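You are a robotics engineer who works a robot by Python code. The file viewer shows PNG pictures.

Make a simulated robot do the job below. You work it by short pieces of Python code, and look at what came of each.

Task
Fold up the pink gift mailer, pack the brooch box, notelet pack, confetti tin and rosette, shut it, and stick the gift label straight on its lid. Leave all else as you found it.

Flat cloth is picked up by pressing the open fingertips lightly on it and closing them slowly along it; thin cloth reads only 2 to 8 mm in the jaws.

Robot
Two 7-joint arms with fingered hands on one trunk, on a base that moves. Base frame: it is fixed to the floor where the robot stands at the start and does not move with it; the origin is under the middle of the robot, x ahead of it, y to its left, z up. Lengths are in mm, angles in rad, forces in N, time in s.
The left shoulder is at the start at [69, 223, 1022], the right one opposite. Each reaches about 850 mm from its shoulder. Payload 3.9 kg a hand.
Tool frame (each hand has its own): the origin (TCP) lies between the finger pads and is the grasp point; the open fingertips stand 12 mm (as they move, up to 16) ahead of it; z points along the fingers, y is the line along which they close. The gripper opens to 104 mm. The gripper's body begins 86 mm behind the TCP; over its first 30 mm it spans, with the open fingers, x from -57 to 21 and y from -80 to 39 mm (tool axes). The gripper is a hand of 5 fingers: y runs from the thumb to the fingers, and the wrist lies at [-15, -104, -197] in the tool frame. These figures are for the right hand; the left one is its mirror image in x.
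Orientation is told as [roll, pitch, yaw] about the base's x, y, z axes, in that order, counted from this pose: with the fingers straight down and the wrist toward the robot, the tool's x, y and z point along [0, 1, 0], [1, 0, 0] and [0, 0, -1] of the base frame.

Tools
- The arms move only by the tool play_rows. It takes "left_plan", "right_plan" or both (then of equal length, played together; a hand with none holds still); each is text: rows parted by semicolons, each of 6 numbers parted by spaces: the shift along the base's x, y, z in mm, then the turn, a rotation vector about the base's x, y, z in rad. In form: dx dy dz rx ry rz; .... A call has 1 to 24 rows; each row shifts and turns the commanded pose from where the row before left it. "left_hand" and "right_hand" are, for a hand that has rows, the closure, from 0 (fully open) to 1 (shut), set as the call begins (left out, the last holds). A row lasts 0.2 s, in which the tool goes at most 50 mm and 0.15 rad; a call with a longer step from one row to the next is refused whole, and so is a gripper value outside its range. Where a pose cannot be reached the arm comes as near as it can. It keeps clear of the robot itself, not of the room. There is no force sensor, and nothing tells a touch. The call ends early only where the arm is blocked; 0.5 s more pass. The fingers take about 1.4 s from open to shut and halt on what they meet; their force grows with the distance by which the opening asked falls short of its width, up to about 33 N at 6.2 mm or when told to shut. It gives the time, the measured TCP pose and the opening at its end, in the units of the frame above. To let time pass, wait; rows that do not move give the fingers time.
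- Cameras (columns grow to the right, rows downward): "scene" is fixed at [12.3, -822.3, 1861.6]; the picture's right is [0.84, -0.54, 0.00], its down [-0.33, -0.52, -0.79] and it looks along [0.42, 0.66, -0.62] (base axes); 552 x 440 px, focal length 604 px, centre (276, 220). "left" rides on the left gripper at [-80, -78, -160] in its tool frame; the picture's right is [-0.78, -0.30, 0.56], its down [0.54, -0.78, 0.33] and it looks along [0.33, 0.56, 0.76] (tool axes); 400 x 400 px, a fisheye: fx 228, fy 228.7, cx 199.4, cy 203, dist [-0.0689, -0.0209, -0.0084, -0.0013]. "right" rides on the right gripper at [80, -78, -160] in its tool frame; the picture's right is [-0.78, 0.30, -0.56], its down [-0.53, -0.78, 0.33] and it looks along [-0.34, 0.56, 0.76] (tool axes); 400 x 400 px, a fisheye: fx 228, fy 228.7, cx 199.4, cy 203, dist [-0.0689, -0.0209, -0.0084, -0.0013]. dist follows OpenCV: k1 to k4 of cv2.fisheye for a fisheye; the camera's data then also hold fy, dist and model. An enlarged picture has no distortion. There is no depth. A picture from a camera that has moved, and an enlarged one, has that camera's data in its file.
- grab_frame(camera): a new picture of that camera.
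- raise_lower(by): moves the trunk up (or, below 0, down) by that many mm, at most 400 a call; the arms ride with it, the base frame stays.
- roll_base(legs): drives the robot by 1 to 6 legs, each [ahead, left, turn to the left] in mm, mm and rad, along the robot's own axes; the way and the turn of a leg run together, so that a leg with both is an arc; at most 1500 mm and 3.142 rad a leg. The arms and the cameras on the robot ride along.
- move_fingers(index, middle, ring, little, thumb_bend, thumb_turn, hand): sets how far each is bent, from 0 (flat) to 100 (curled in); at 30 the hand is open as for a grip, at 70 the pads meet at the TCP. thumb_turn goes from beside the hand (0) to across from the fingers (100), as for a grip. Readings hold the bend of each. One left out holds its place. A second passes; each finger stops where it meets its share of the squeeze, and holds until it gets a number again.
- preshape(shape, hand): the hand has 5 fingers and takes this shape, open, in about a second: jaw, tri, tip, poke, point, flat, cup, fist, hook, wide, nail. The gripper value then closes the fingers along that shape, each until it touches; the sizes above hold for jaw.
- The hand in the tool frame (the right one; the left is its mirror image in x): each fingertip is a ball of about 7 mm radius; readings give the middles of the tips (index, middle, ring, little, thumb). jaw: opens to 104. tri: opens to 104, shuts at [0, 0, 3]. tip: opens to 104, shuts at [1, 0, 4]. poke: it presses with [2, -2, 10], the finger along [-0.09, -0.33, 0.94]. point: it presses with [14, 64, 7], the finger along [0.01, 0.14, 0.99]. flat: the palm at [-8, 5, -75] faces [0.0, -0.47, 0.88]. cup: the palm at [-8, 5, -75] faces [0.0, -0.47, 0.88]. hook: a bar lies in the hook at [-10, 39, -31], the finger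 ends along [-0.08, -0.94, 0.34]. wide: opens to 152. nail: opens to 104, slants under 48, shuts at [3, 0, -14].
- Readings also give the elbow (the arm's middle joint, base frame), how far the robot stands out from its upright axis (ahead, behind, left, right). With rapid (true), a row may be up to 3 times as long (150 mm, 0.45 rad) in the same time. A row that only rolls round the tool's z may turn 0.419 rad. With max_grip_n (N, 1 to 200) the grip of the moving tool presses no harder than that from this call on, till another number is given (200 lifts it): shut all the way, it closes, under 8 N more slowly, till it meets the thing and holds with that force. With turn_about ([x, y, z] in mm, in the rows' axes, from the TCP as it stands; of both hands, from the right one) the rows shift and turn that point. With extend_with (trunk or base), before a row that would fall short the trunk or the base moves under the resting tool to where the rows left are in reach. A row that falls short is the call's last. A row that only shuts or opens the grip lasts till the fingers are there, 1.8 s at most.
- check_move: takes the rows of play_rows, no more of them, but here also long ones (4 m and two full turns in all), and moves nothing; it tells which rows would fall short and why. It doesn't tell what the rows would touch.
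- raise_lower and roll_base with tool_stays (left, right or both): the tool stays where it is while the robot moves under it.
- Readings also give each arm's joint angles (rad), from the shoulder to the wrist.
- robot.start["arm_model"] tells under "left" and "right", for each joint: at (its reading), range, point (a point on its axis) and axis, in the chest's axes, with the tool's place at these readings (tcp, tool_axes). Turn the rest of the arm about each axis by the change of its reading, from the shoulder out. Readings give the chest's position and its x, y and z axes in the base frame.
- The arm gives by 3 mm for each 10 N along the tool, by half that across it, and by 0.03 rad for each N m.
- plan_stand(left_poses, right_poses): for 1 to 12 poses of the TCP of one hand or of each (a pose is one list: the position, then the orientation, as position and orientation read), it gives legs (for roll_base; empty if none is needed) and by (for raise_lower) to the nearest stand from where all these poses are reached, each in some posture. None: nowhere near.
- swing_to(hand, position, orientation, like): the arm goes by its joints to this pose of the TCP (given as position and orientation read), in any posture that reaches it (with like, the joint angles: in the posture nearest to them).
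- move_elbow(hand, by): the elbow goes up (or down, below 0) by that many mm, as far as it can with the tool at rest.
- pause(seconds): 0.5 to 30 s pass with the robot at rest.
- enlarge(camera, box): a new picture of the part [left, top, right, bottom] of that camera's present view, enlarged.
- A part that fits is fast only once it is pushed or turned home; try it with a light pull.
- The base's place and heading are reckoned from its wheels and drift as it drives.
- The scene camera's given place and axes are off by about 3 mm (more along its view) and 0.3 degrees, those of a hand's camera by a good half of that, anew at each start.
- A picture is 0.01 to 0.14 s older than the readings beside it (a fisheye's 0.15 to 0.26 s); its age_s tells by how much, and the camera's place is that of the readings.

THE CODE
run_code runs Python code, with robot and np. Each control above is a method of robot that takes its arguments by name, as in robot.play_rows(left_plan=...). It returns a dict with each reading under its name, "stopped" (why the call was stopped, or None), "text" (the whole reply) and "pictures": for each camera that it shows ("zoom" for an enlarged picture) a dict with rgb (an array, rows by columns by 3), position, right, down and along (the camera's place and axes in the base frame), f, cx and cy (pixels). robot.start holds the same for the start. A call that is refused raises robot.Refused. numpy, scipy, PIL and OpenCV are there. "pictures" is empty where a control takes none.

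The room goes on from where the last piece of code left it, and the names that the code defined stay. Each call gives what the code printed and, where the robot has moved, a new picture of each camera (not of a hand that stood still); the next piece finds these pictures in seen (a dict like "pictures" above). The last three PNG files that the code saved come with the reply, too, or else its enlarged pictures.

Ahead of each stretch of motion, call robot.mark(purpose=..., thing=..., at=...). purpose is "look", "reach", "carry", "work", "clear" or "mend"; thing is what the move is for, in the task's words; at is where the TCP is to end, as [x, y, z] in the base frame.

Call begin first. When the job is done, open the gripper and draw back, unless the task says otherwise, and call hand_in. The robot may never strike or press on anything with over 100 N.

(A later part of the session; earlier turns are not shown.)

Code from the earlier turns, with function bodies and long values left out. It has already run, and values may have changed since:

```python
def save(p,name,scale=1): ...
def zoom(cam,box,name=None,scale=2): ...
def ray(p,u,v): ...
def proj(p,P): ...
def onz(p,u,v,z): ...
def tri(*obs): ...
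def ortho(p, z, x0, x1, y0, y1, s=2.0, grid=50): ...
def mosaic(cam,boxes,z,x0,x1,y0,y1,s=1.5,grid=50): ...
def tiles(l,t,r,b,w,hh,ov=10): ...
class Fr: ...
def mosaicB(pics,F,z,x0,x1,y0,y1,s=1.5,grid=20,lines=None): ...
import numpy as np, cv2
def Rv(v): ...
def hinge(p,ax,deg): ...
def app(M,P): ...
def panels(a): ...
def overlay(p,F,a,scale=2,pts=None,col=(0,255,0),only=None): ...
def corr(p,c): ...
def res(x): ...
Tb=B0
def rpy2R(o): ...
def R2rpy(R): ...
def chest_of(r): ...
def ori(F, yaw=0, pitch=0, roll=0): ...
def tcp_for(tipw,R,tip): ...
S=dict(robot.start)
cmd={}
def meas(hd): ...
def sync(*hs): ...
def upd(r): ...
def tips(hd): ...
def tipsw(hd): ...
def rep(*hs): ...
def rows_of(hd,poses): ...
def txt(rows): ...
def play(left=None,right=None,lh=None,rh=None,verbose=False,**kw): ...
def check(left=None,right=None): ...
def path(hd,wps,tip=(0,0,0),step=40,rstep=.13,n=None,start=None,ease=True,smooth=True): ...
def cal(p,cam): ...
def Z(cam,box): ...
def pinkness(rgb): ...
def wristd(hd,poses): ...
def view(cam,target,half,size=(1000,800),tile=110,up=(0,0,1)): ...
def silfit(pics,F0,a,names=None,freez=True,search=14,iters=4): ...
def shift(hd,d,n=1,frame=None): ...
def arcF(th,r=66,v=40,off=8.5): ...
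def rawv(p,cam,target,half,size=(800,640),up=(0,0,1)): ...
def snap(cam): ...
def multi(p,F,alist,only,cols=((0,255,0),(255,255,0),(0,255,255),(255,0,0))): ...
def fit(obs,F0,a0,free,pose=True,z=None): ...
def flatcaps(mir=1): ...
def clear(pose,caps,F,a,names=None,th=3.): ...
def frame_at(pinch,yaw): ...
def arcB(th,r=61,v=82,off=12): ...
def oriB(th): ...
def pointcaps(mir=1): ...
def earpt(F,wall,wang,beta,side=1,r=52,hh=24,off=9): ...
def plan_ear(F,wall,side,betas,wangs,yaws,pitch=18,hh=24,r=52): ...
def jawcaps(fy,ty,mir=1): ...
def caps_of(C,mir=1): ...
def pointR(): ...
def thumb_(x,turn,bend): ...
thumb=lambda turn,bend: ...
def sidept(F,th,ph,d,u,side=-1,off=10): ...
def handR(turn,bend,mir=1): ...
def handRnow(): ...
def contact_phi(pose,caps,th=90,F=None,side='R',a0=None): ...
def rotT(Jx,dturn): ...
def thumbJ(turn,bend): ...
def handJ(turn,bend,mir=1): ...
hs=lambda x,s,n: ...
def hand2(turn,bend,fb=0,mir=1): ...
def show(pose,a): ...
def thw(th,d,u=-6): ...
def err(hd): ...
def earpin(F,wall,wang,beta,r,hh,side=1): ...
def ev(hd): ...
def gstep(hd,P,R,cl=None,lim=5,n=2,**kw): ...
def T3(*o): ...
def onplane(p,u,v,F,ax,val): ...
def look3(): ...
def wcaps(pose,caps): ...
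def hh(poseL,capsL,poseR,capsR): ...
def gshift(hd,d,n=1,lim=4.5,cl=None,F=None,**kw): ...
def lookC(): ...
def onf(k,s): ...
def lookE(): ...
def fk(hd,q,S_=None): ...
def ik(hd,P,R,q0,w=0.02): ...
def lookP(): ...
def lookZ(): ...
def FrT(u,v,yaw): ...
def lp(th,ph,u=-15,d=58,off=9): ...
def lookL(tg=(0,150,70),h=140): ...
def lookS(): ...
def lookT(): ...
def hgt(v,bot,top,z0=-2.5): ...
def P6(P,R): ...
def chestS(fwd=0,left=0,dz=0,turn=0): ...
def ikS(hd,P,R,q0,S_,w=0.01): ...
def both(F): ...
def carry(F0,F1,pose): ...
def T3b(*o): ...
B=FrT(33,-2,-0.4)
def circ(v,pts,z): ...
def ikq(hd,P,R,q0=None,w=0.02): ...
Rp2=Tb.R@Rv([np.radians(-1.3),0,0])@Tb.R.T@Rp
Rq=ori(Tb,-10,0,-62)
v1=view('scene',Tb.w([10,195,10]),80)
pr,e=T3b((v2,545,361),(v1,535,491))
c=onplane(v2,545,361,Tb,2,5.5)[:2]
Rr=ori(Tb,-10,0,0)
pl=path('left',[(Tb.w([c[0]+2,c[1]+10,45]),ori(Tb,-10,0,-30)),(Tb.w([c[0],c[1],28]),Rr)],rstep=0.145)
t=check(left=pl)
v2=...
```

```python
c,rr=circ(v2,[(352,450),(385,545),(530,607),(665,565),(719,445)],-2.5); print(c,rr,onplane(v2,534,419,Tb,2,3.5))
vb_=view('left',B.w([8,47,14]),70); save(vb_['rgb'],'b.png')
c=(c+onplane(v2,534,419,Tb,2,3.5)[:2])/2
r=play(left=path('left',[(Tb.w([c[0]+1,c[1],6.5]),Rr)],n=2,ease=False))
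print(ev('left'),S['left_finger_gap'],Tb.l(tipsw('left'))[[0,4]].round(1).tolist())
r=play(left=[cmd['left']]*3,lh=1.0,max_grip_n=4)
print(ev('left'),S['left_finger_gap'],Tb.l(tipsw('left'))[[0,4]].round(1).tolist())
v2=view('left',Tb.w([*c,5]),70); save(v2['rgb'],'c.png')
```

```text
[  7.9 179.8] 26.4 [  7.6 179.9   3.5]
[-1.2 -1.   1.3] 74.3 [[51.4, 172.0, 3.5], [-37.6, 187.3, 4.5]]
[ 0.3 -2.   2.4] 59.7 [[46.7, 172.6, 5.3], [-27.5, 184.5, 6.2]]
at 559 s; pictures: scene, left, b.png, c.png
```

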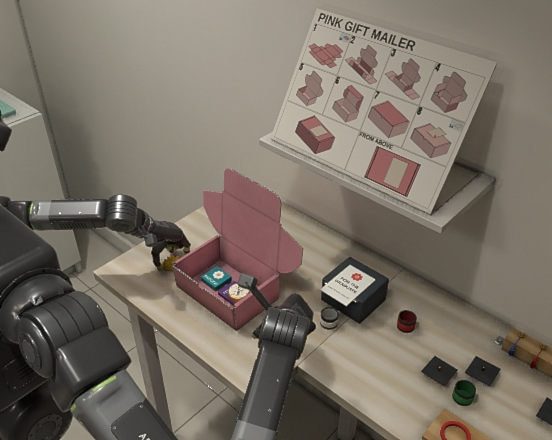

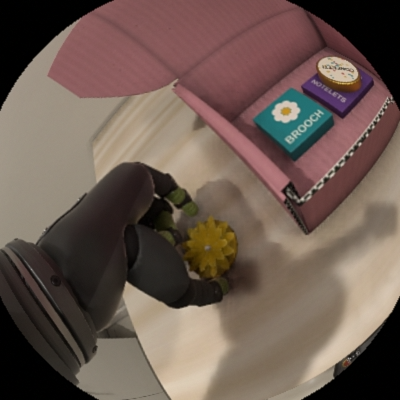

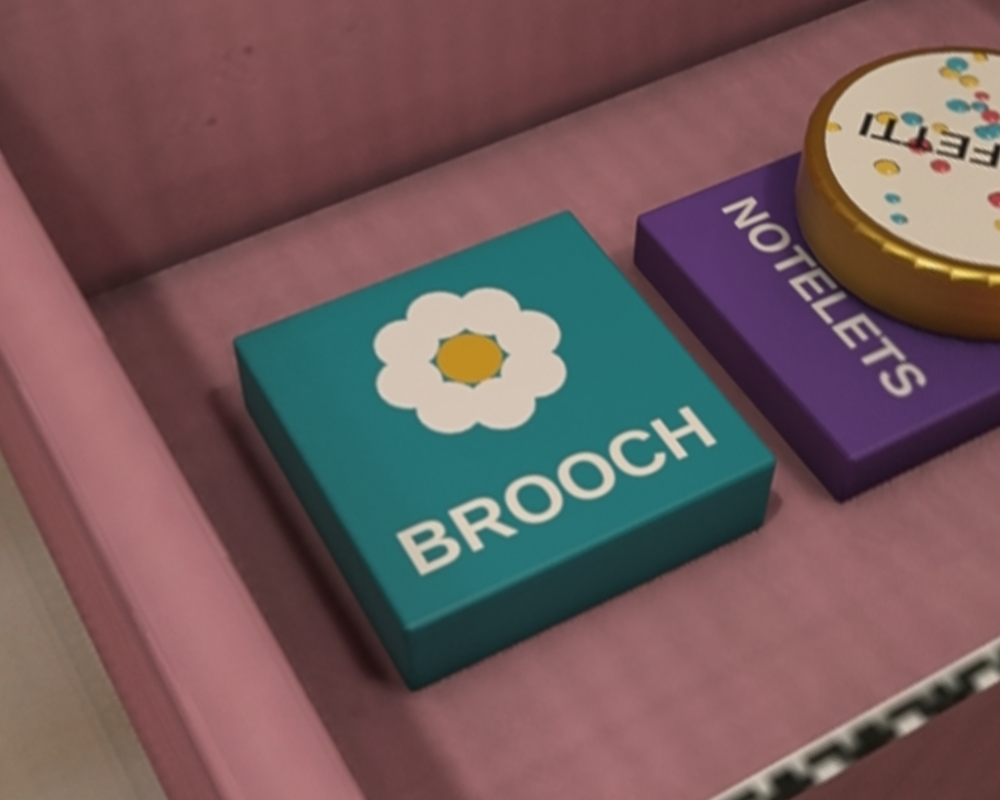

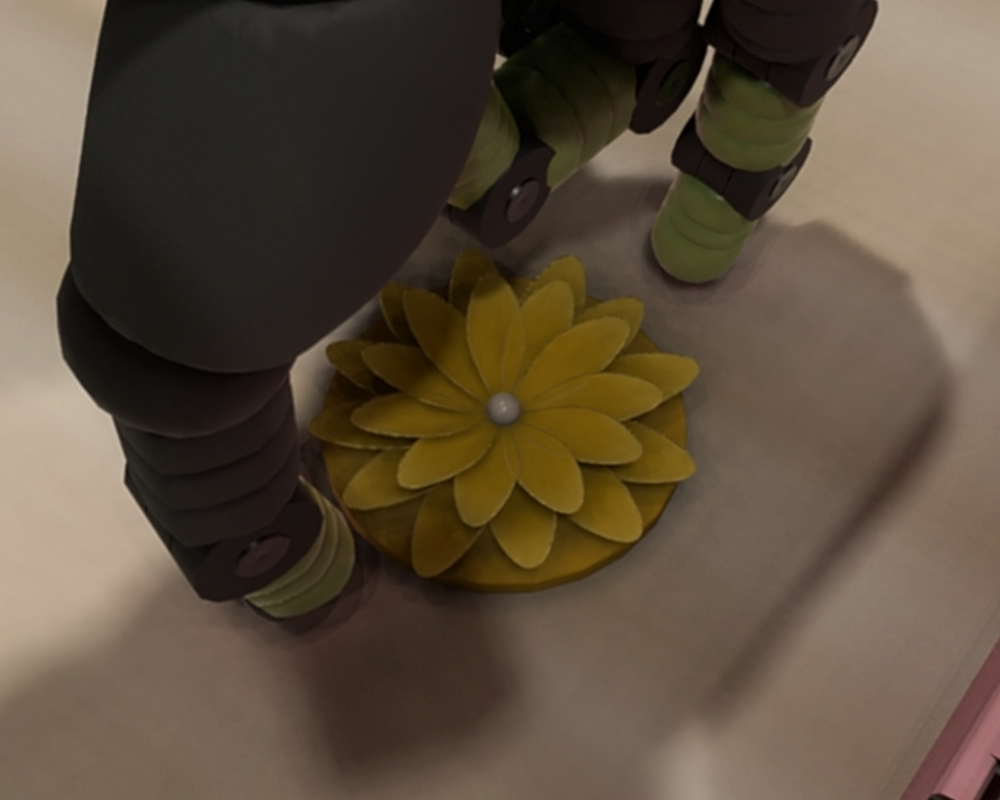

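```python
r=play(left=path('left',[(Tb.w([c[0]+0.5,c[1]+1.2,8.3]),Rr)],n=1,ease=False)*4,max_grip_n=4)
print(ev('left'),S['left_finger_gap'],Tb.l(tipsw('left'))[[0,4]].round(1).tolist())
v2=view('left',Tb.w([*c,5]),70); save(v2['rgb'],'c.png')
Q=np.array([onplane(vb_,*p,B,2,14) for p in [(234,343),(570,211),(776,462),(413,627)]]); cb=Q.mean(0); print(Q.tolist(),cb)
```

```text
[-0.3 -1.8  1.1] 49.1 [[38.9, 174.1, 5.6], [-24.0, 184.3, 6.0]]
[[36.8, 74.6, 14.0], [35.5, 18.2, 14.0], [-20.5, 20.3, 14.0], [-18.4, 75.2, 14.0]] [ 8.3 47.1 14. ]
at 560 s; pictures: scene, left, c.png
```

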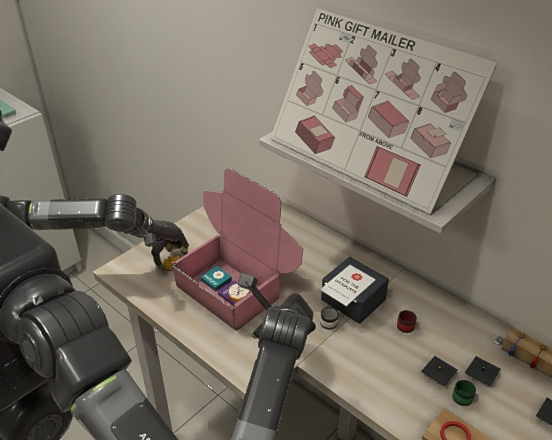

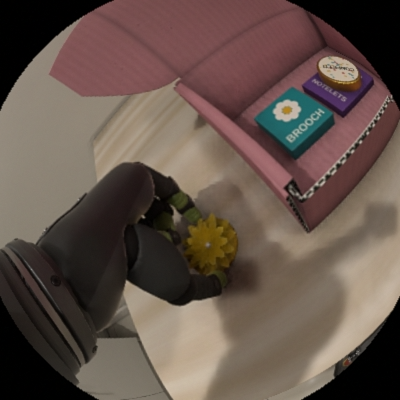

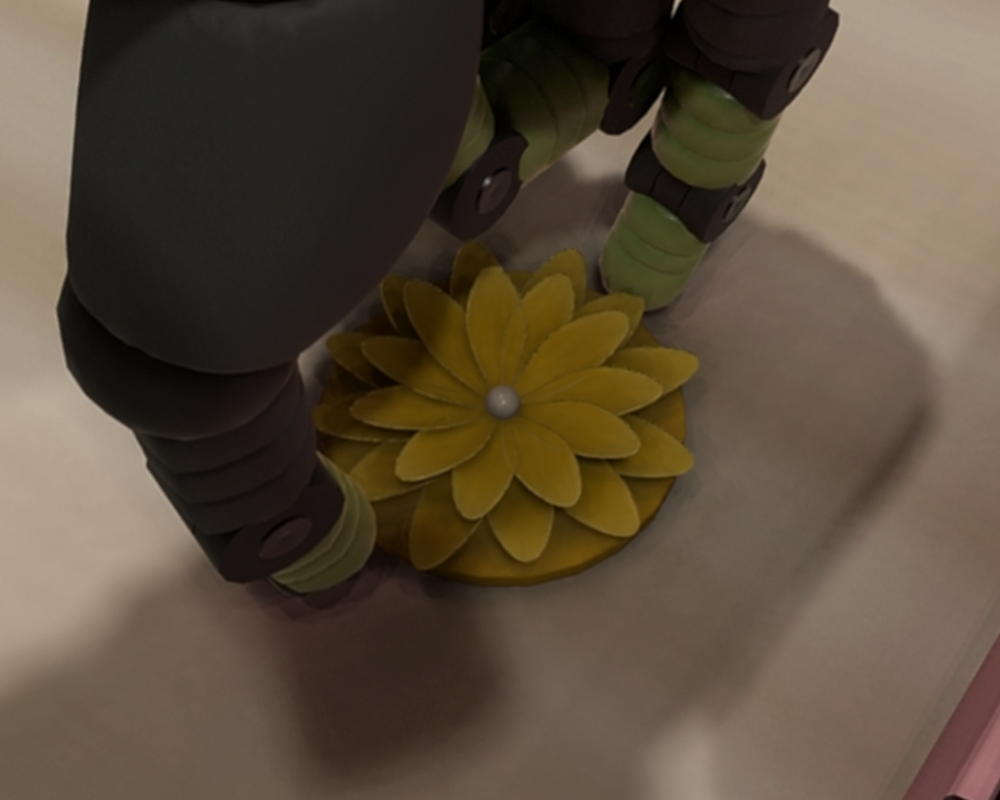

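```python
Rr2=ori(B,-14,0)
robot.mark(purpose='carry',thing='rosette',at=[float(x) for x in B.w([8,45,26])])
pl=path('left',[(Tb.w([c[0]+1,c[1]+1,30]),Rr),(Tb.w([15,168,92]),Rr),(B.w([-2,105,104]),Rr2),(B.w([6,50,92]),Rr2),(B.w([8,45,50]),Rr2)],step=34)
t=check(left=pl); print(len(pl))
if 'every row' in t['text']:
    r=play(left=pl[:2],max_grip_n=4); print(S['left_finger_gap'],Tb.l(cmd['left'][0]))
    if S['left_finger_gap']>44:
        r=play(left=pl[2:],max_grip_n=4); print(S['left_finger_gap'],ev('left'))
        if S['left_finger_gap']>44:
            r=play(left=path('left',[(B.w([8,45,25]),Rr2)],n=2,ease=False),max_grip_n=4); print(S['left_finger_gap'],ev('left'))
    v2=view('left',B.w([8,47,20]),70); save(v2['rgb'],'c.png')
    v1=view('scene',B.w([8,47,20]),70); save(v1['rgb'],'a.png')
```

```text
every row is in reach
left fingertips at the last pose, as now bent (base frame): [[513.0, 196.0, 829.0], [478.0, 204.0, 885.0], [475.0, 221.0, 893.0], [474.0, 232.0, 899.0], [449.0, 195.0, 830.0]]
9
48.1 [ 10.4 178.2  59.2]
47.2 [-0.4 -0.4  0.7]
47.5 [ 0.3 -0.8  1.5]
at 565 s; pictures: scene, left, c.png, a.png
```

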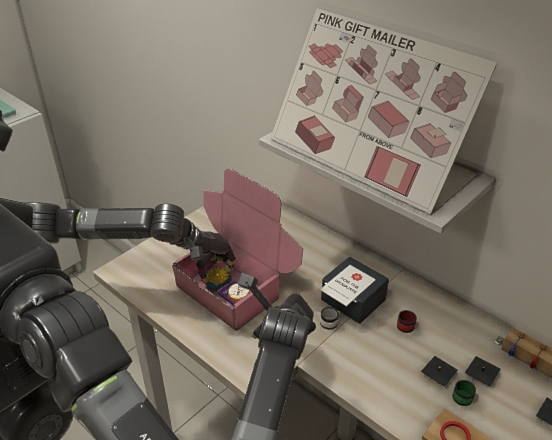

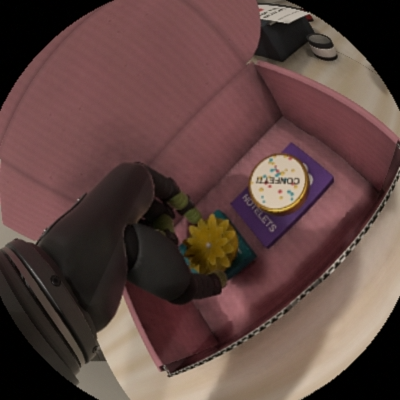

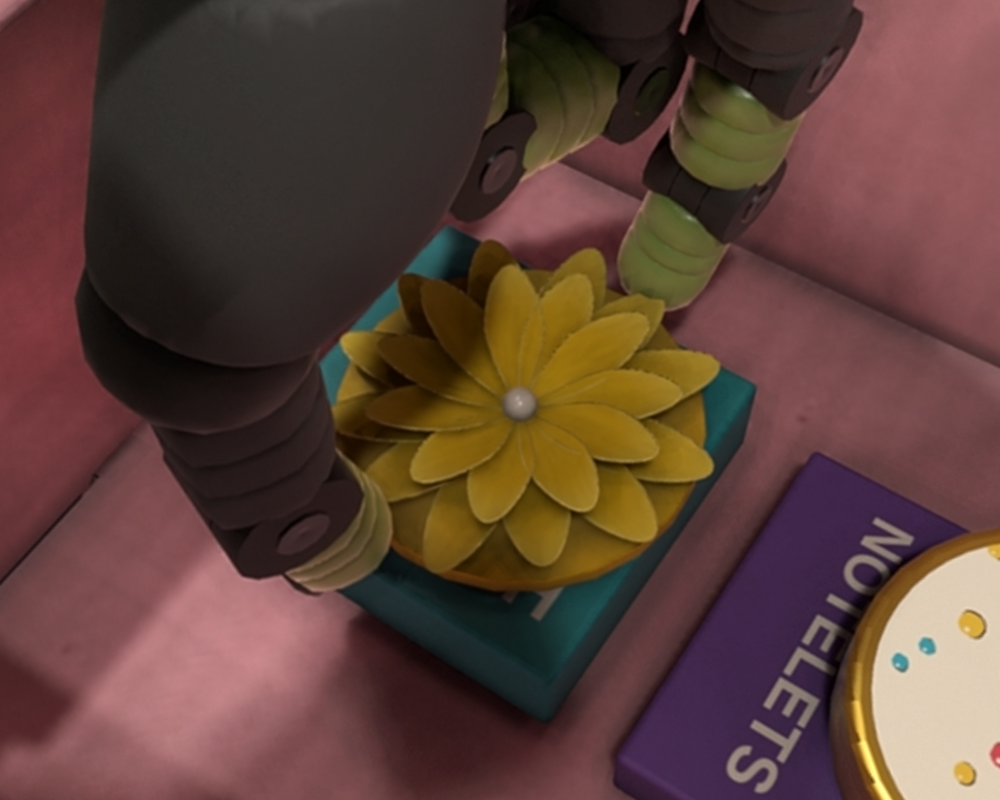

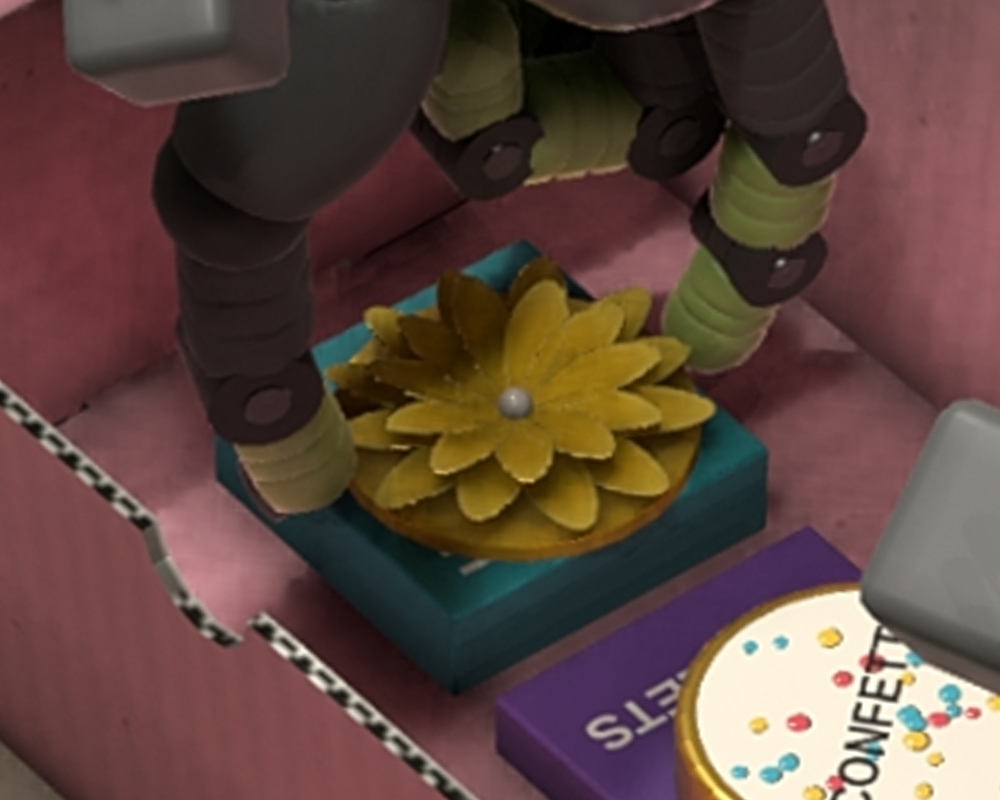

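```python
robot.mark(purpose='clear',thing='rosette',at=[float(x) for x in B.w([-20,170,150])])
r=play(left=path('left',[(B.w([8,45,23.5]),Rr2)],n=1,ease=False)*2,lh=0.40,max_grip_n=4); print(S['left_finger_gap'],ev('left'))
if S['left_finger_gap']<57: r=play(left=[cmd['left']]*2); print(S['left_finger_gap'])
def pad(sg,gam,tau,F=None):
    # flat hand as a paddle; sg=+1 left, -1 right; gam: yaw inward, tau: tilt down
    g,t_=np.radians(gam),np.radians(tau)
    f0=np.array([np.cos(g),-sg*np.sin(g),0]); n=np.array([-np.sin(g),-sg*np.cos(g),0]); f=f0*np.cos(t_)-np.array([0,0,1])*np.sin(t_)
    c_,s_=0.882,0.471; y=c_*f-s_*n; z=s_*f+c_*n; y/=np.linalg.norm(y); z/=np.linalg.norm(z)
    return (F or B).R@np.stack([np.cross(y,z),y,z],1),f,n
MF={'left':np.array([11.7,106.4,-20.5]),'right':np.array([-11.7,106.4,-20.5])}
RL=pad(1,45,10)[0]; RR=pad(-1,45,10)[0]
PLw=tcp_for(B.w([95,205,175]),RL,MF['left']); PRw=tcp_for(B.w([95,-210,175]),RR,MF['right']); print(B.l(PLw),B.l(PRw))
pL=path('left',[(B.w([7,46,65]),Rr2),(B.w([2,58,108]),Rr2),(B.w([-8,150,140]),ori(B,-15,0,-35)),(PLw,RL)],step=42)
k=4
pR=path('right',[(PRw,RR)],n=len(pL)-k)
print(len(pL),len(pR),wristd('left',pL),wristd('right',pR)); t=check(left=pL); t2=check(right=pR)
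if 'every row' in t['text'] and 'every row' in t2['text'] and S['left_finger_gap']>56:
    r=play(left=pL[:k]); print(B.l(cmd['left'][0]))
    v2=view('left',B.w([0,0,20]),110); save(v2['rgb'],'c.png')
```

```text
57.7 [-0.4  1.1 -0.2]
[-10.4 214.  201.1] [ -10.4 -219.   201.1]
15 11 [472, 453, 437, 430, 430, 435, 445, 458, 471, 485, 499, 512, 523, 532, 536] [337, 359, 381, 403, 425, 446, 467, 487, 507, 526, 536]
every row is in reach
left fingertips at the last pose, as now bent (base frame): [[456.0, 350.0, 978.0], [419.0, 410.0, 981.0], [414.0, 419.0, 965.0], [412.0, 425.0, 954.0], [384.0, 353.0, 989.0]]
every row is in reach
right fingertips at the last pose, as now bent (base frame): [[564.0, -41.0, 984.0], [562.0, -44.0, 967.0], [563.0, -50.0, 951.0], [570.0, -60.0, 938.0], [498.0, -83.0, 990.0]]
[ -2.5  81.7 121.6]
at 567 s; pictures: scene, left, c.png
```

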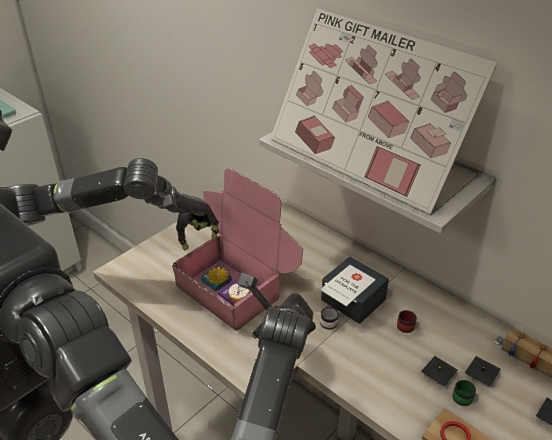

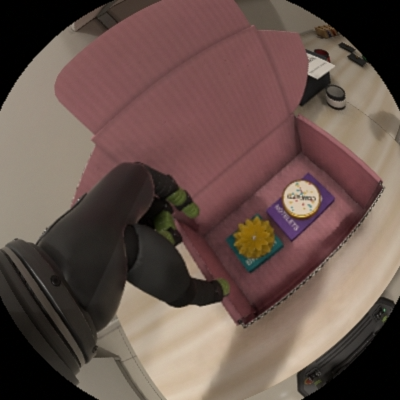

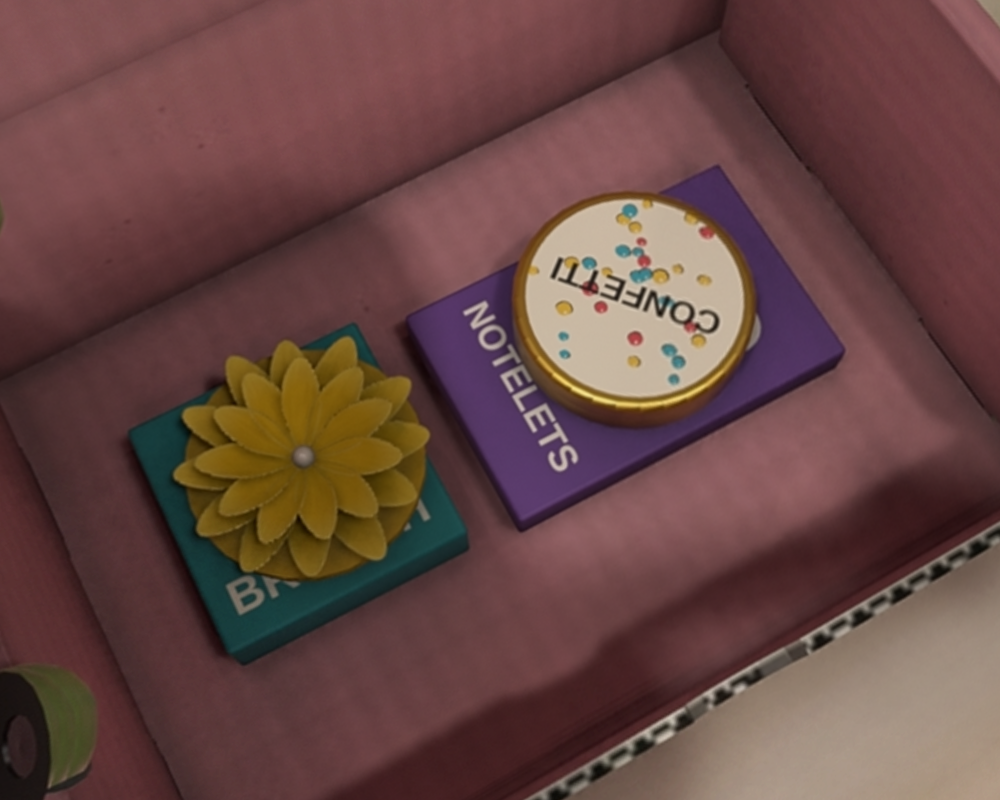

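```python
robot.mark(purpose='reach',thing='gift mailer: lid wings',at=[float(x) for x in PLw])
r=play(left=pL[k:],right=pR,max_grip_n=200)
r=upd(robot.preshape(shape='flat',hand='left')); r=upd(robot.preshape(shape='flat',hand='right'))
rep('left','right'); print(S['left_fingertips'],S['right_fingertips'])
def look3(tg=(50,0,150),hs=230,hh_=190):
    v1=view('scene',B.w(tg),hs); save(v1['rgb'],'a.png')
    v3=view('right',B.w(tg),hh_); save(v3['rgb'],'b.png')
    v2=view('left',B.w(tg),hh_); save(v2['rgb'],'c.png'); return v1,v3,v2
v1,v3,v2=look3()
```

```text
left TCP(T) [ 23.  213.4 201.2] err [-1.   1.4 -0.9] rot mrad [-2.8  1.1  0.9] gap 0.2 q [0.52, 0.67, -0.3, 1.24, 2.1, -1.23, 0.21] elbow [-320.3  426.1  211.2]
    tips(T) [[123.2, 207.8, 200.7], [127.4, 202.9, 175.9], [120.0, 211.7, 156.3], [98.7, 232.1, 137.8], [96.4, 237.0, 237.3]] bend [0.0, 0.0, 0.0, 0.0, 32.0, 0.0]
right TCP(T) [  22.  -222.   201.8] err [ 1.  -1.1 -0.3] rot mrad [-0.4 -2.  -1.5] gap 0.1 q [0.49, 0.62, -0.15, 1.24, 2.0, -1.32, 0.24] elbow [-325.6 -409.2  202.2]
    tips(T) [[118.4, -216.2, 200.5], [120.9, -209.7, 177.8], [112.8, -217.9, 157.1], [94.1, -239.9, 140.6], [91.8, -245.0, 243.9]] bend [2.0, 4.0, 4.0, 4.0, 73.0, 20.0]
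[[-12.5, 96.4, -24.8], [10.8, 105.6, -19.5], [32.1, 99.1, -24.1], [55.4, 75.9, -35.6], [-41.7, 57.1, -47.4]] [[11.2, 93.4, -22.1], [-10.1, 101.0, -14.7], [-32.5, 94.1, -18.5], [-53.7, 72.9, -32.7], [47.2, 53.6, -45.5]]
at 572 s; pictures: scene, right, left, a.png, b.png, c.png
```

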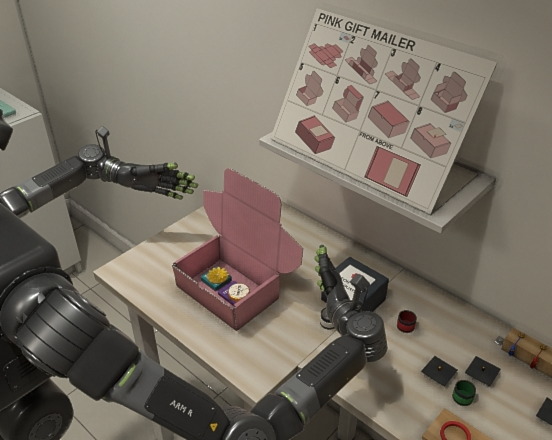

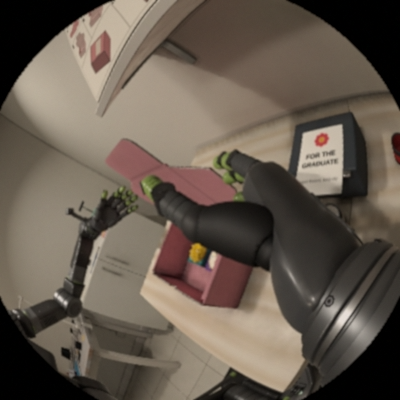

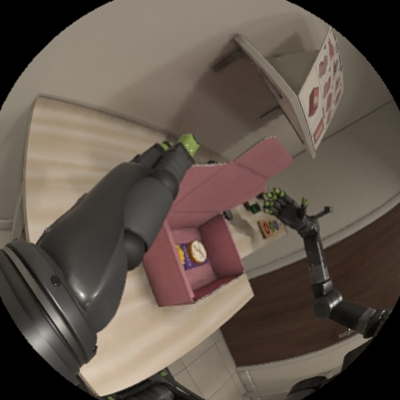

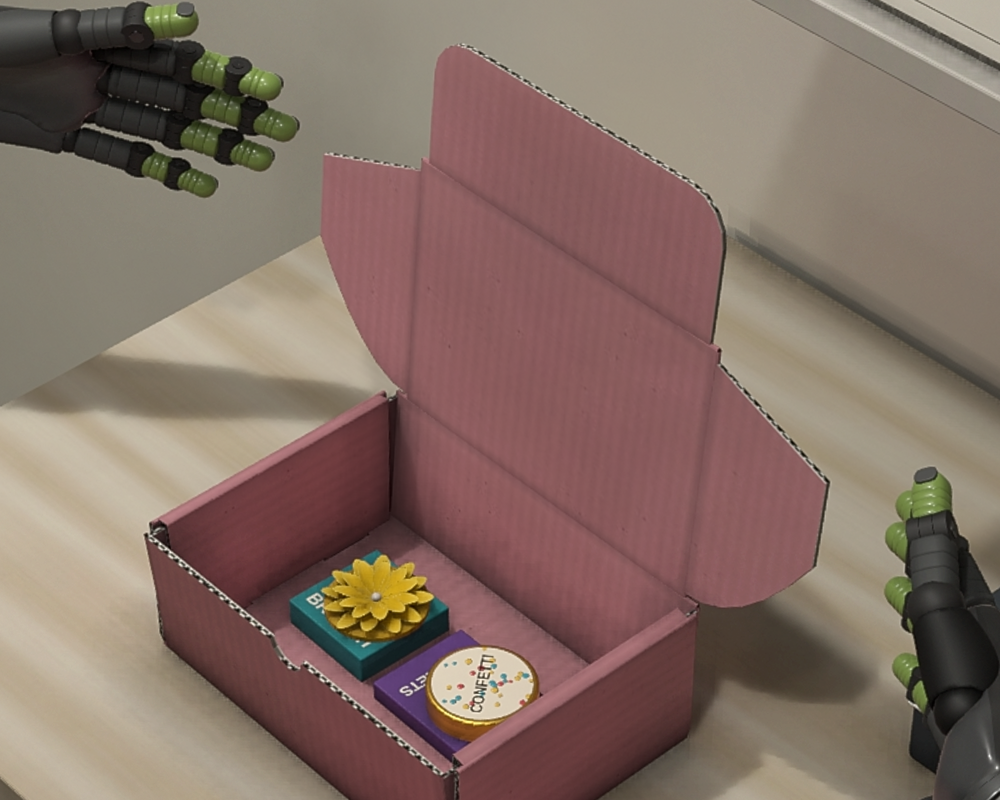

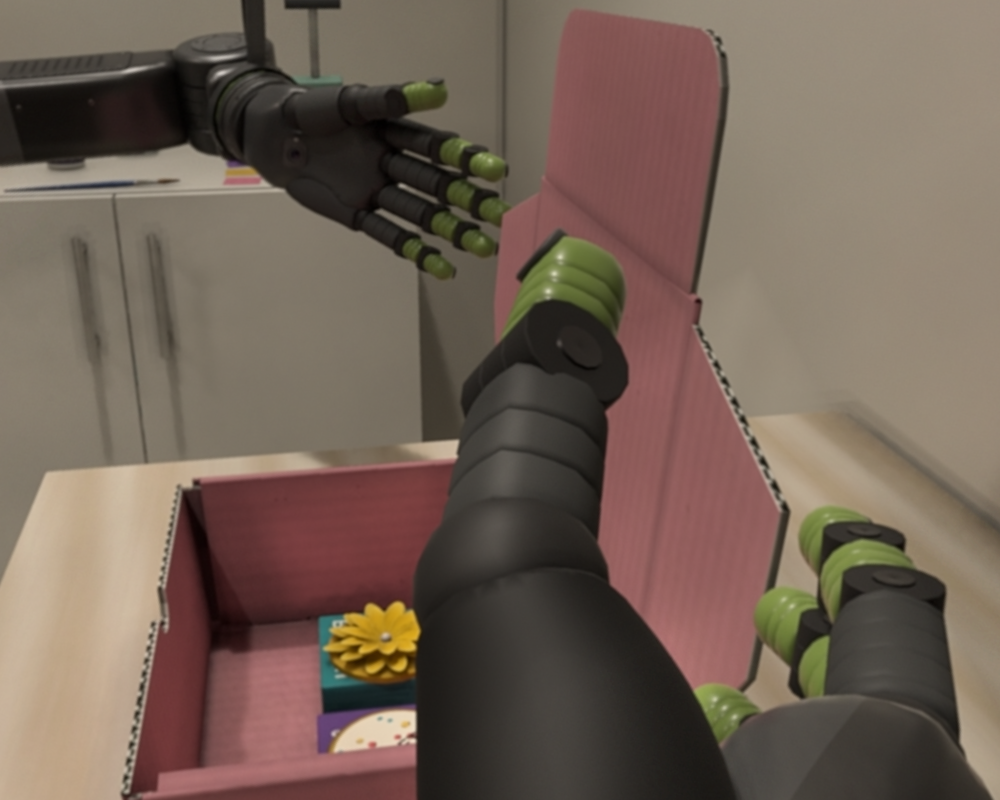

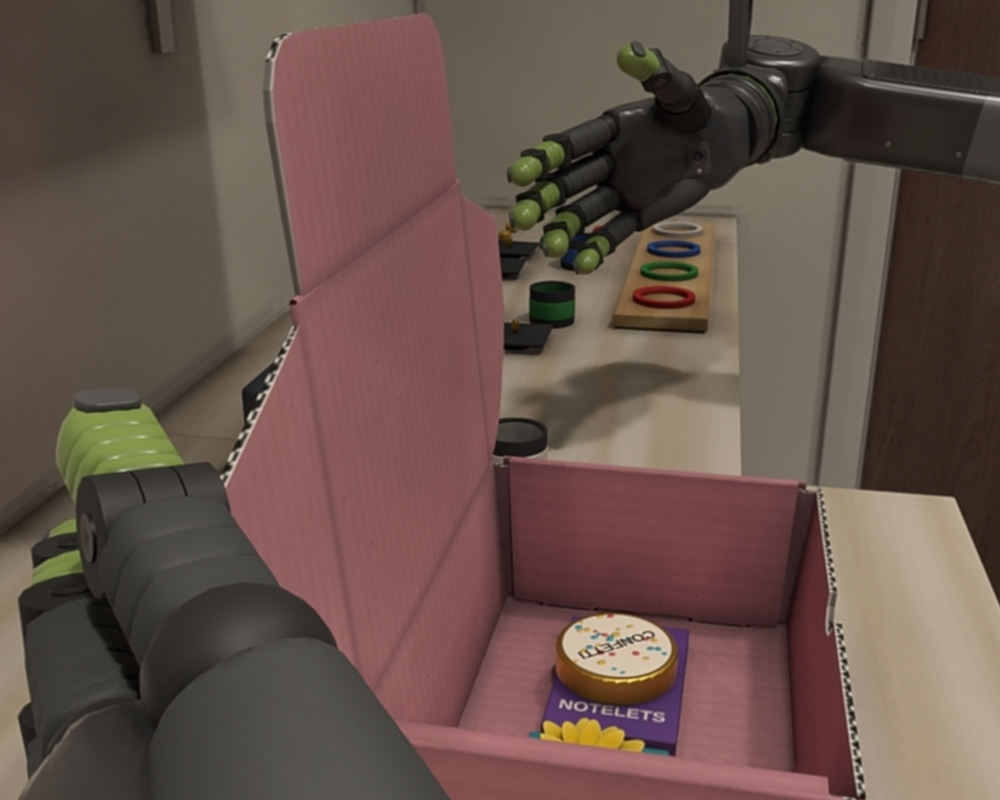

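```python
print('Rwing top',T3((v1,829,482),(v3,789,510)),T3((v3,789,510),(v2,495,217)))
print('Rwing bot',T3((v1,816,567),(v3,754,682)))
print('Lwing top',T3((v1,325,153),(v2,222,483)),T3((v3,503,211),(v2,222,483)))
print('lid R',T3((v1,720,348),(v3,699,298),(v2,459,181)),T3((v3,699,298),(v2,459,181)))
print('lid L',T3((v1,423,158),(v3,543,178),(v2,293,299)),T3((v3,543,178),(v2,293,299)))
print('front L',T3((v1,146,534),(v3,179,486)),'front R',T3((v1,447,775),(v2,820,487)))
print('back R',T3((v1,692,600),(v2,495,457)),'back L',onplane(v1,400,391,B,2,80))
print('Lmid in scene',proj(v1,tipsw('left')[1]),'in R',proj(v3,tipsw('left')[1]),'Rmid in L',proj(v2,tipsw('right')[1]))
```

```text
Rwing top (array([  87.7, -166.8,  184.1]), array([0.8, 0.8])) (array([  86.5, -167.6,  183.8]), array([0.3, 0.3]))
Rwing bot (array([  82.7, -167.9,  137.3]), array([1.4, 1.4]))
Lwing top (array([ 84.5, 162.6, 188.4]), array([0.6, 0.6])) (array([ 84.4, 162.2, 188. ]), array([0.9, 0.9]))
lid R (array([ 89. , -97.4, 215.6]), array([1.6, 0.6, 1.5])) (array([ 88.4, -96.4, 215.1]), array([0.7, 0.7]))
lid L (array([ 89.9,  97.8, 215.5]), array([0.8, 1. , 0.4])) (array([ 89.5,  99.1, 215.5]), array([0.5, 0.5]))
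front L (array([-81.8, 103.4,  77.8]), array([0.9, 0.9])) front R (array([ -81. , -106.2,   75.9]), array([1.5, 1.5]))
back R (array([  74. , -103.1,   78.8]), array([1.1, 1.1])) back L [ 75.3 100.7  80. ]
Lmid in scene [283.9 130.7] in R [503.8 216.7] Rmid in L [503.8 214.1]
at 572 s; pictures: none, as the robot has not moved
```

```python
c0=Tb.l(B.w([-2,-1.8,0])); B=FrT(c0[0],c0[1],-0.2); print(c0)
def lidpt(s,n,v,beta,hu=78,hz=78):
    b=np.radians(beta); return np.array([hu-s*np.sin(b)-n*np.cos(b),v,hz+s*np.cos(b)-n*np.sin(b)])
def wingpose(hd,al,gam,tau=10,beta=-5.5,s_edge=101,d=35,off=8.,hu=78):
    sg=1 if hd=='left' else -1; R,f,n=pad(sg,gam,tau); a_=np.radians(al)
    if al<=90-gam:
        tip=lidpt(s_edge,67*np.sin(a_),sg*(98+67*np.cos(a_)),beta,hu)+d*f-off*n
    else:
        w=67-d*np.cos(np.radians(tau)); tip=lidpt(s_edge-d*np.sin(np.radians(tau)),w*np.sin(a_)-(off+.5)*np.cos(a_),sg*(98+w*np.cos(a_)+(off+.5)*np.sin(a_)),beta,hu)
    return tcp_for(B.w(tip),R,MF[hd]),R
gam_of=lambda al: np.interp(al,[0,15,45,100],[45,44,27,27])
seq=[-14,-6,0,6,13,21,30]
pl={hd:path(hd,[(wingpose(hd,-14,45)[0]+B.R@np.array([0,(1 if hd=='left' else -1)*8,0]),wingpose(hd,-14,45)[1])],n=3)+[wingpose(hd,al,gam_of(al)) for al in seq[1:]] for hd in ('left','right')}
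for hd in pl: print([B.l(P+R@MF[hd]).round(0).tolist() for P,R in pl[hd]])
t=check(left=pl['left'],right=pl['right'])
if 'every row' in t['text']:
    robot.mark(purpose='work',thing='gift mailer: fold both lid wings in',at=[float(x) for x in wingpose('left',98,27)[0]])
    r=play(left=pl['left'],right=pl['right']); print(ev('left'),ev('right'),S['right_bend'])
    print(B.l(tipsw('left')).round(0).tolist(),B.l(tipsw('right')).round(0).tolist())
    v1,v3,v2=look3()
```

```text
[31.  -3.8  1. ]
[[107.0, 193.0, 174.0], [125.0, 166.0, 172.0], [134.0, 152.0, 171.0], [125.0, 146.0, 172.0], [118.0, 146.0, 172.0], [111.0, 146.0, 173.0], [103.0, 145.0, 174.0], [95.0, 144.0, 175.0], [87.0, 143.0, 176.0]]
[[106.0, -194.0, 174.0], [124.0, -166.0, 172.0], [134.0, -152.0, 171.0], [125.0, -146.0, 172.0], [118.0, -146.0, 172.0], [111.0, -146.0, 173.0], [103.0, -145.0, 174.0], [95.0, -144.0, 175.0], [87.0, -143.0, 176.0]]
every row is in reach
left fingertips at the last pose, as now bent (base frame): [[525.0, 310.0, 984.0], [531.0, 307.0, 959.0], [520.0, 312.0, 940.0], [493.0, 322.0, 922.0], [488.0, 325.0, 1020.0]]
right fingertips at the last pose, as now bent (base frame): [[598.0, 30.0, 983.0], [600.0, 36.0, 961.0], [593.0, 26.0, 941.0], [576.0, 3.0, 924.0], [574.0, -3.0, 1027.0]]
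[-0.7  4.4 -1.5] [ 0.7 -4.   2.5] [1.0, 0.0, 0.0, 2.0, 32.0, 0.0]
[[80.0, 150.0, 200.0], [85.0, 146.0, 175.0], [74.0, 156.0, 155.0], [52.0, 172.0, 138.0], [47.0, 174.0, 236.0]] [[78.0, -147.0, 202.0], [88.0, -146.0, 178.0], [77.0, -155.0, 159.0], [51.0, -168.0, 142.0], [48.0, -173.0, 240.0]]
at 575 s; pictures: scene, right, left, a.png, b.png, c.png
```

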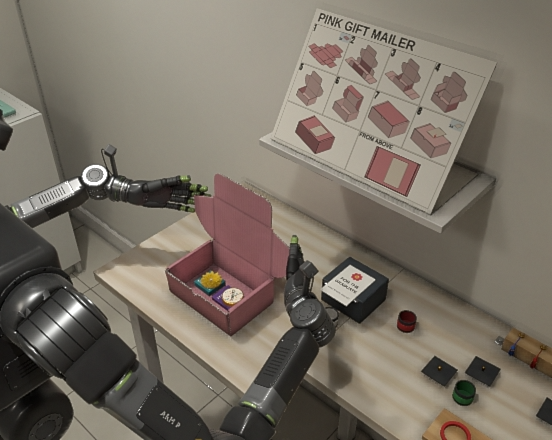

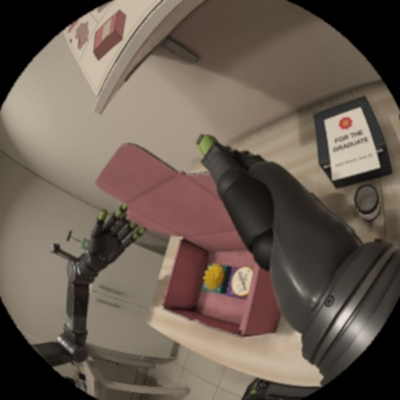

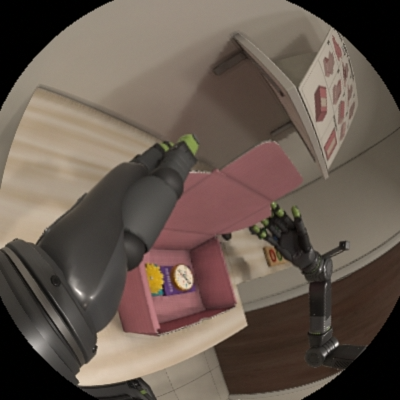

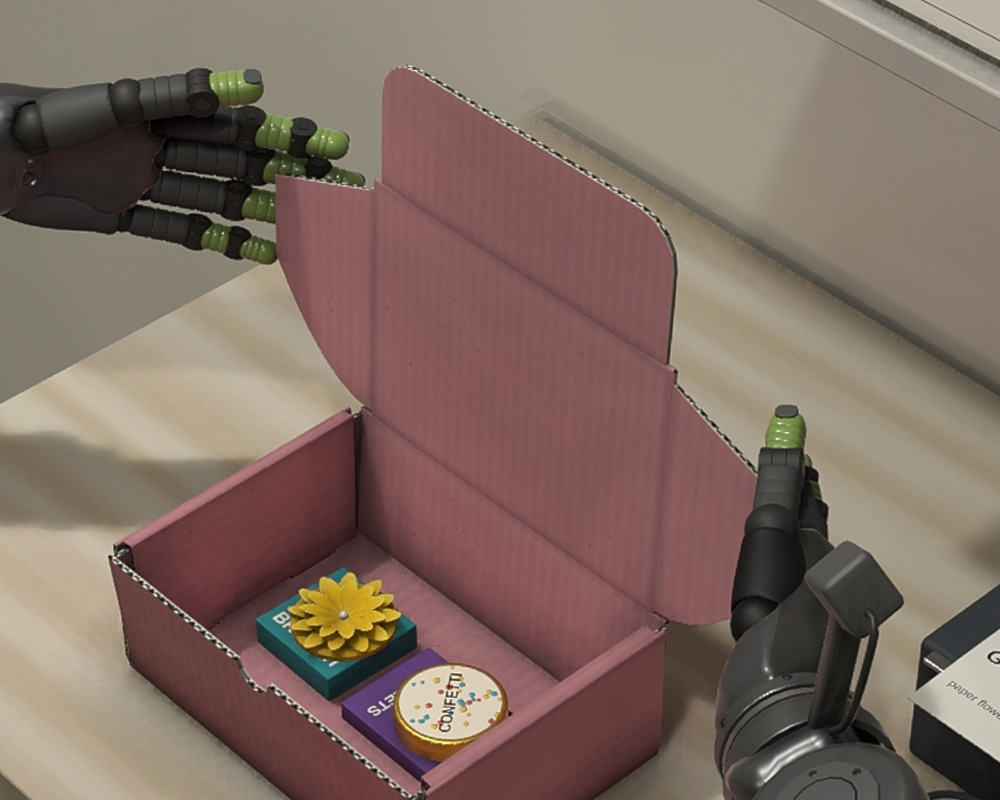

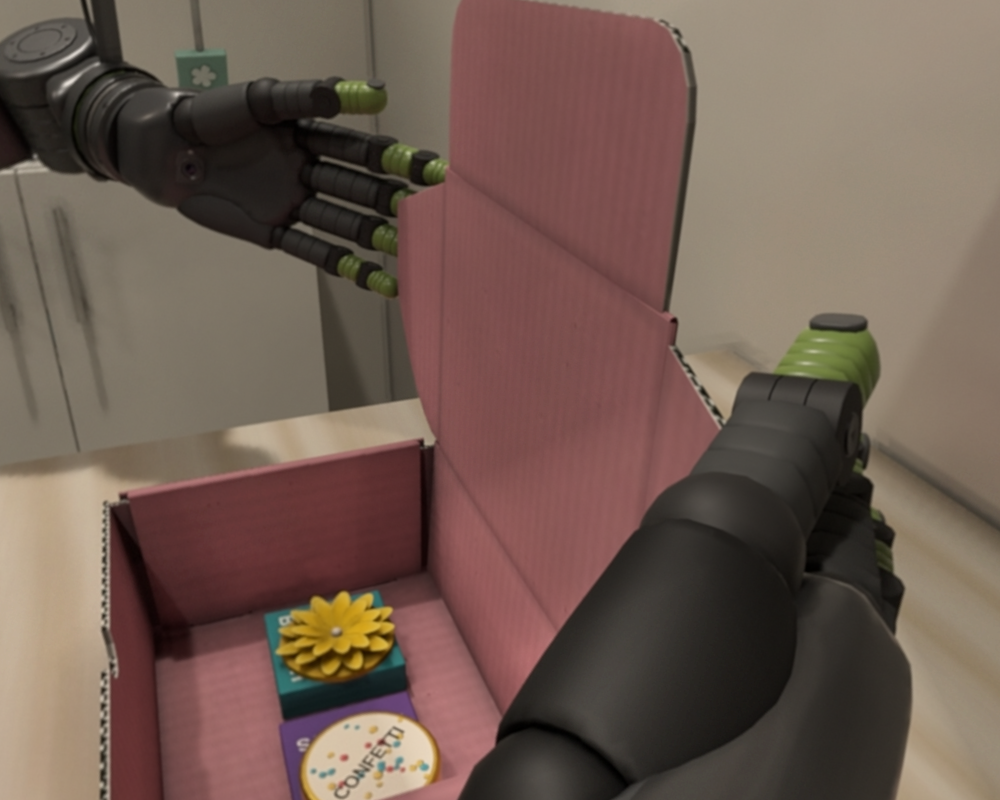

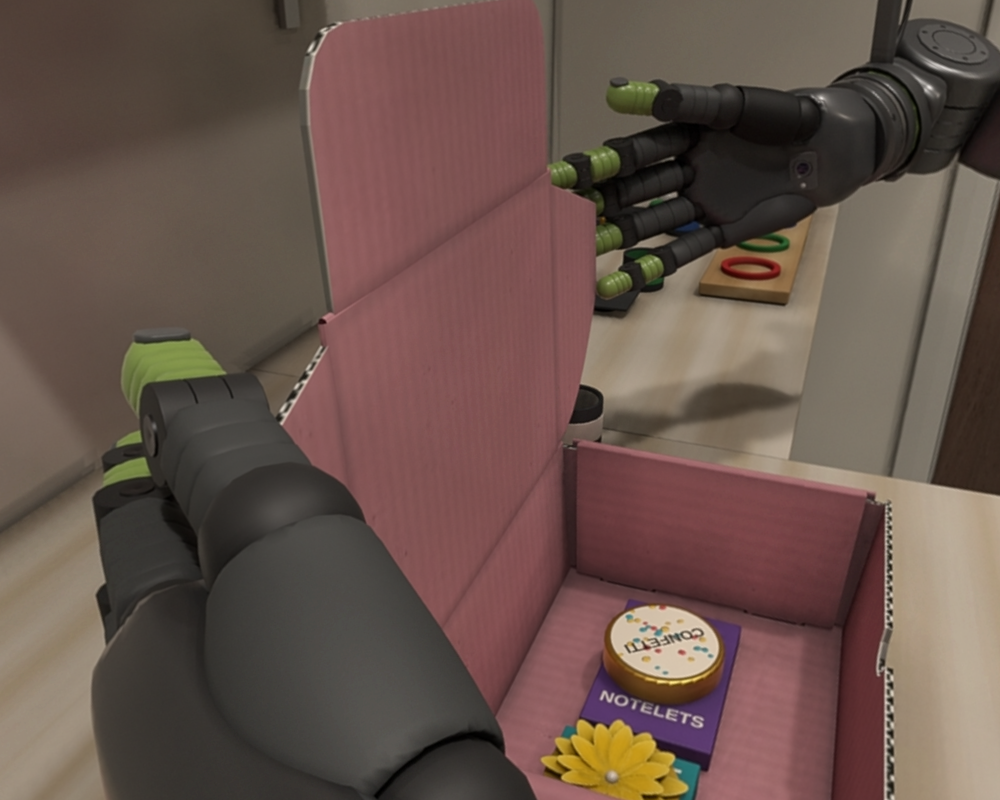

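```python
rep('left','right')
print('Lwing top',T3((v1,277,177),(v3,399,201)))
print('Rwing top',T3((v2,595,204),(v1,770,487)))
print('lid R',T3((v1,676,369),(v3,676,318),(v2,549,168)))
print('lid L',T3((v1,377,179),(v3,447,168),(v2,323,319)))
print('front L',T3((v1,110,556),(v3,105,502)),'front R',T3((v1,417,797),(v2,889,501)))
print('back R',T3((v1,660,615),(v2,565,446)),'back L',T3((v1,364,408),(v3,437,443)))
z=view('scene',B.w([55,130,190]),60,size=(800,700)); z2=view('right',B.w([55,130,190]),60,size=(800,700)); save(np.hstack([z['rgb'],z2['rgb']]),'a.png')
z3=view('left',B.w([55,-130,190]),60,size=(800,700)); z4=view('scene',B.w([55,-130,190]),60,size=(800,700)); save(np.hstack([z3['rgb'],z4['rgb']]),'b.png')
```

```text
left TCP(T) [ 12.3 134.7 201.3] err [-0.7  4.4 -1.5] rot mrad [5.2 2.6 2.3] gap 0.2 q [0.36, 0.64, -0.34, 1.62, 1.9, -0.83, 0.46] elbow [-357.2  420.8  186.3]
    tips(T) [[112.0, 146.1, 200.7], [116.9, 142.3, 175.9], [105.7, 151.6, 155.8], [83.5, 167.7, 138.9], [79.0, 170.1, 236.6]] bend [0.0, 0.0, 0.0, 0.0, 71.0, 0.0]
right TCP(T) [  12.8 -141.7  205.3] err [ 0.7 -4.   2.5] rot mrad [-5.3  3.6 -3.6] gap 0.1 q [0.32, 0.58, -0.19, 1.61, 1.81, -0.94, 0.48] elbow [-362.2 -394.9  171.6]
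    tips(T) [[108.5, -150.8, 203.0], [118.3, -150.0, 179.3], [107.9, -158.7, 159.6], [80.9, -172.1, 143.4], [78.8, -176.8, 241.2]] bend [1.0, 0.0, 0.0, 2.0, 32.0, 0.0]
Lwing top (array([ 56.7, 165.5, 185.7]), array([0.1, 0.1]))
Rwing top (array([  59.7, -156.5,  189.2]), array([2.5, 2.5]))
lid R (array([ 63.9, -96.3, 217.4]), array([0.8, 0.4, 0.4]))
lid L (array([ 62.5,  98.3, 216.5]), array([0.5, 0.6, 0.1]))
front L (array([-103.1,  103.3,   77.6]), array([0.9, 0.9])) front R (array([ -99.7, -106.8,   76.3]), array([1.5, 1.5]))
back R (array([  54.6, -100.6,   78.8]), array([2.1, 2.1])) back L (array([ 55.8, 105.6,  75.9]), array([1., 1.]))
at 575 s; pictures: a.png, b.png
```

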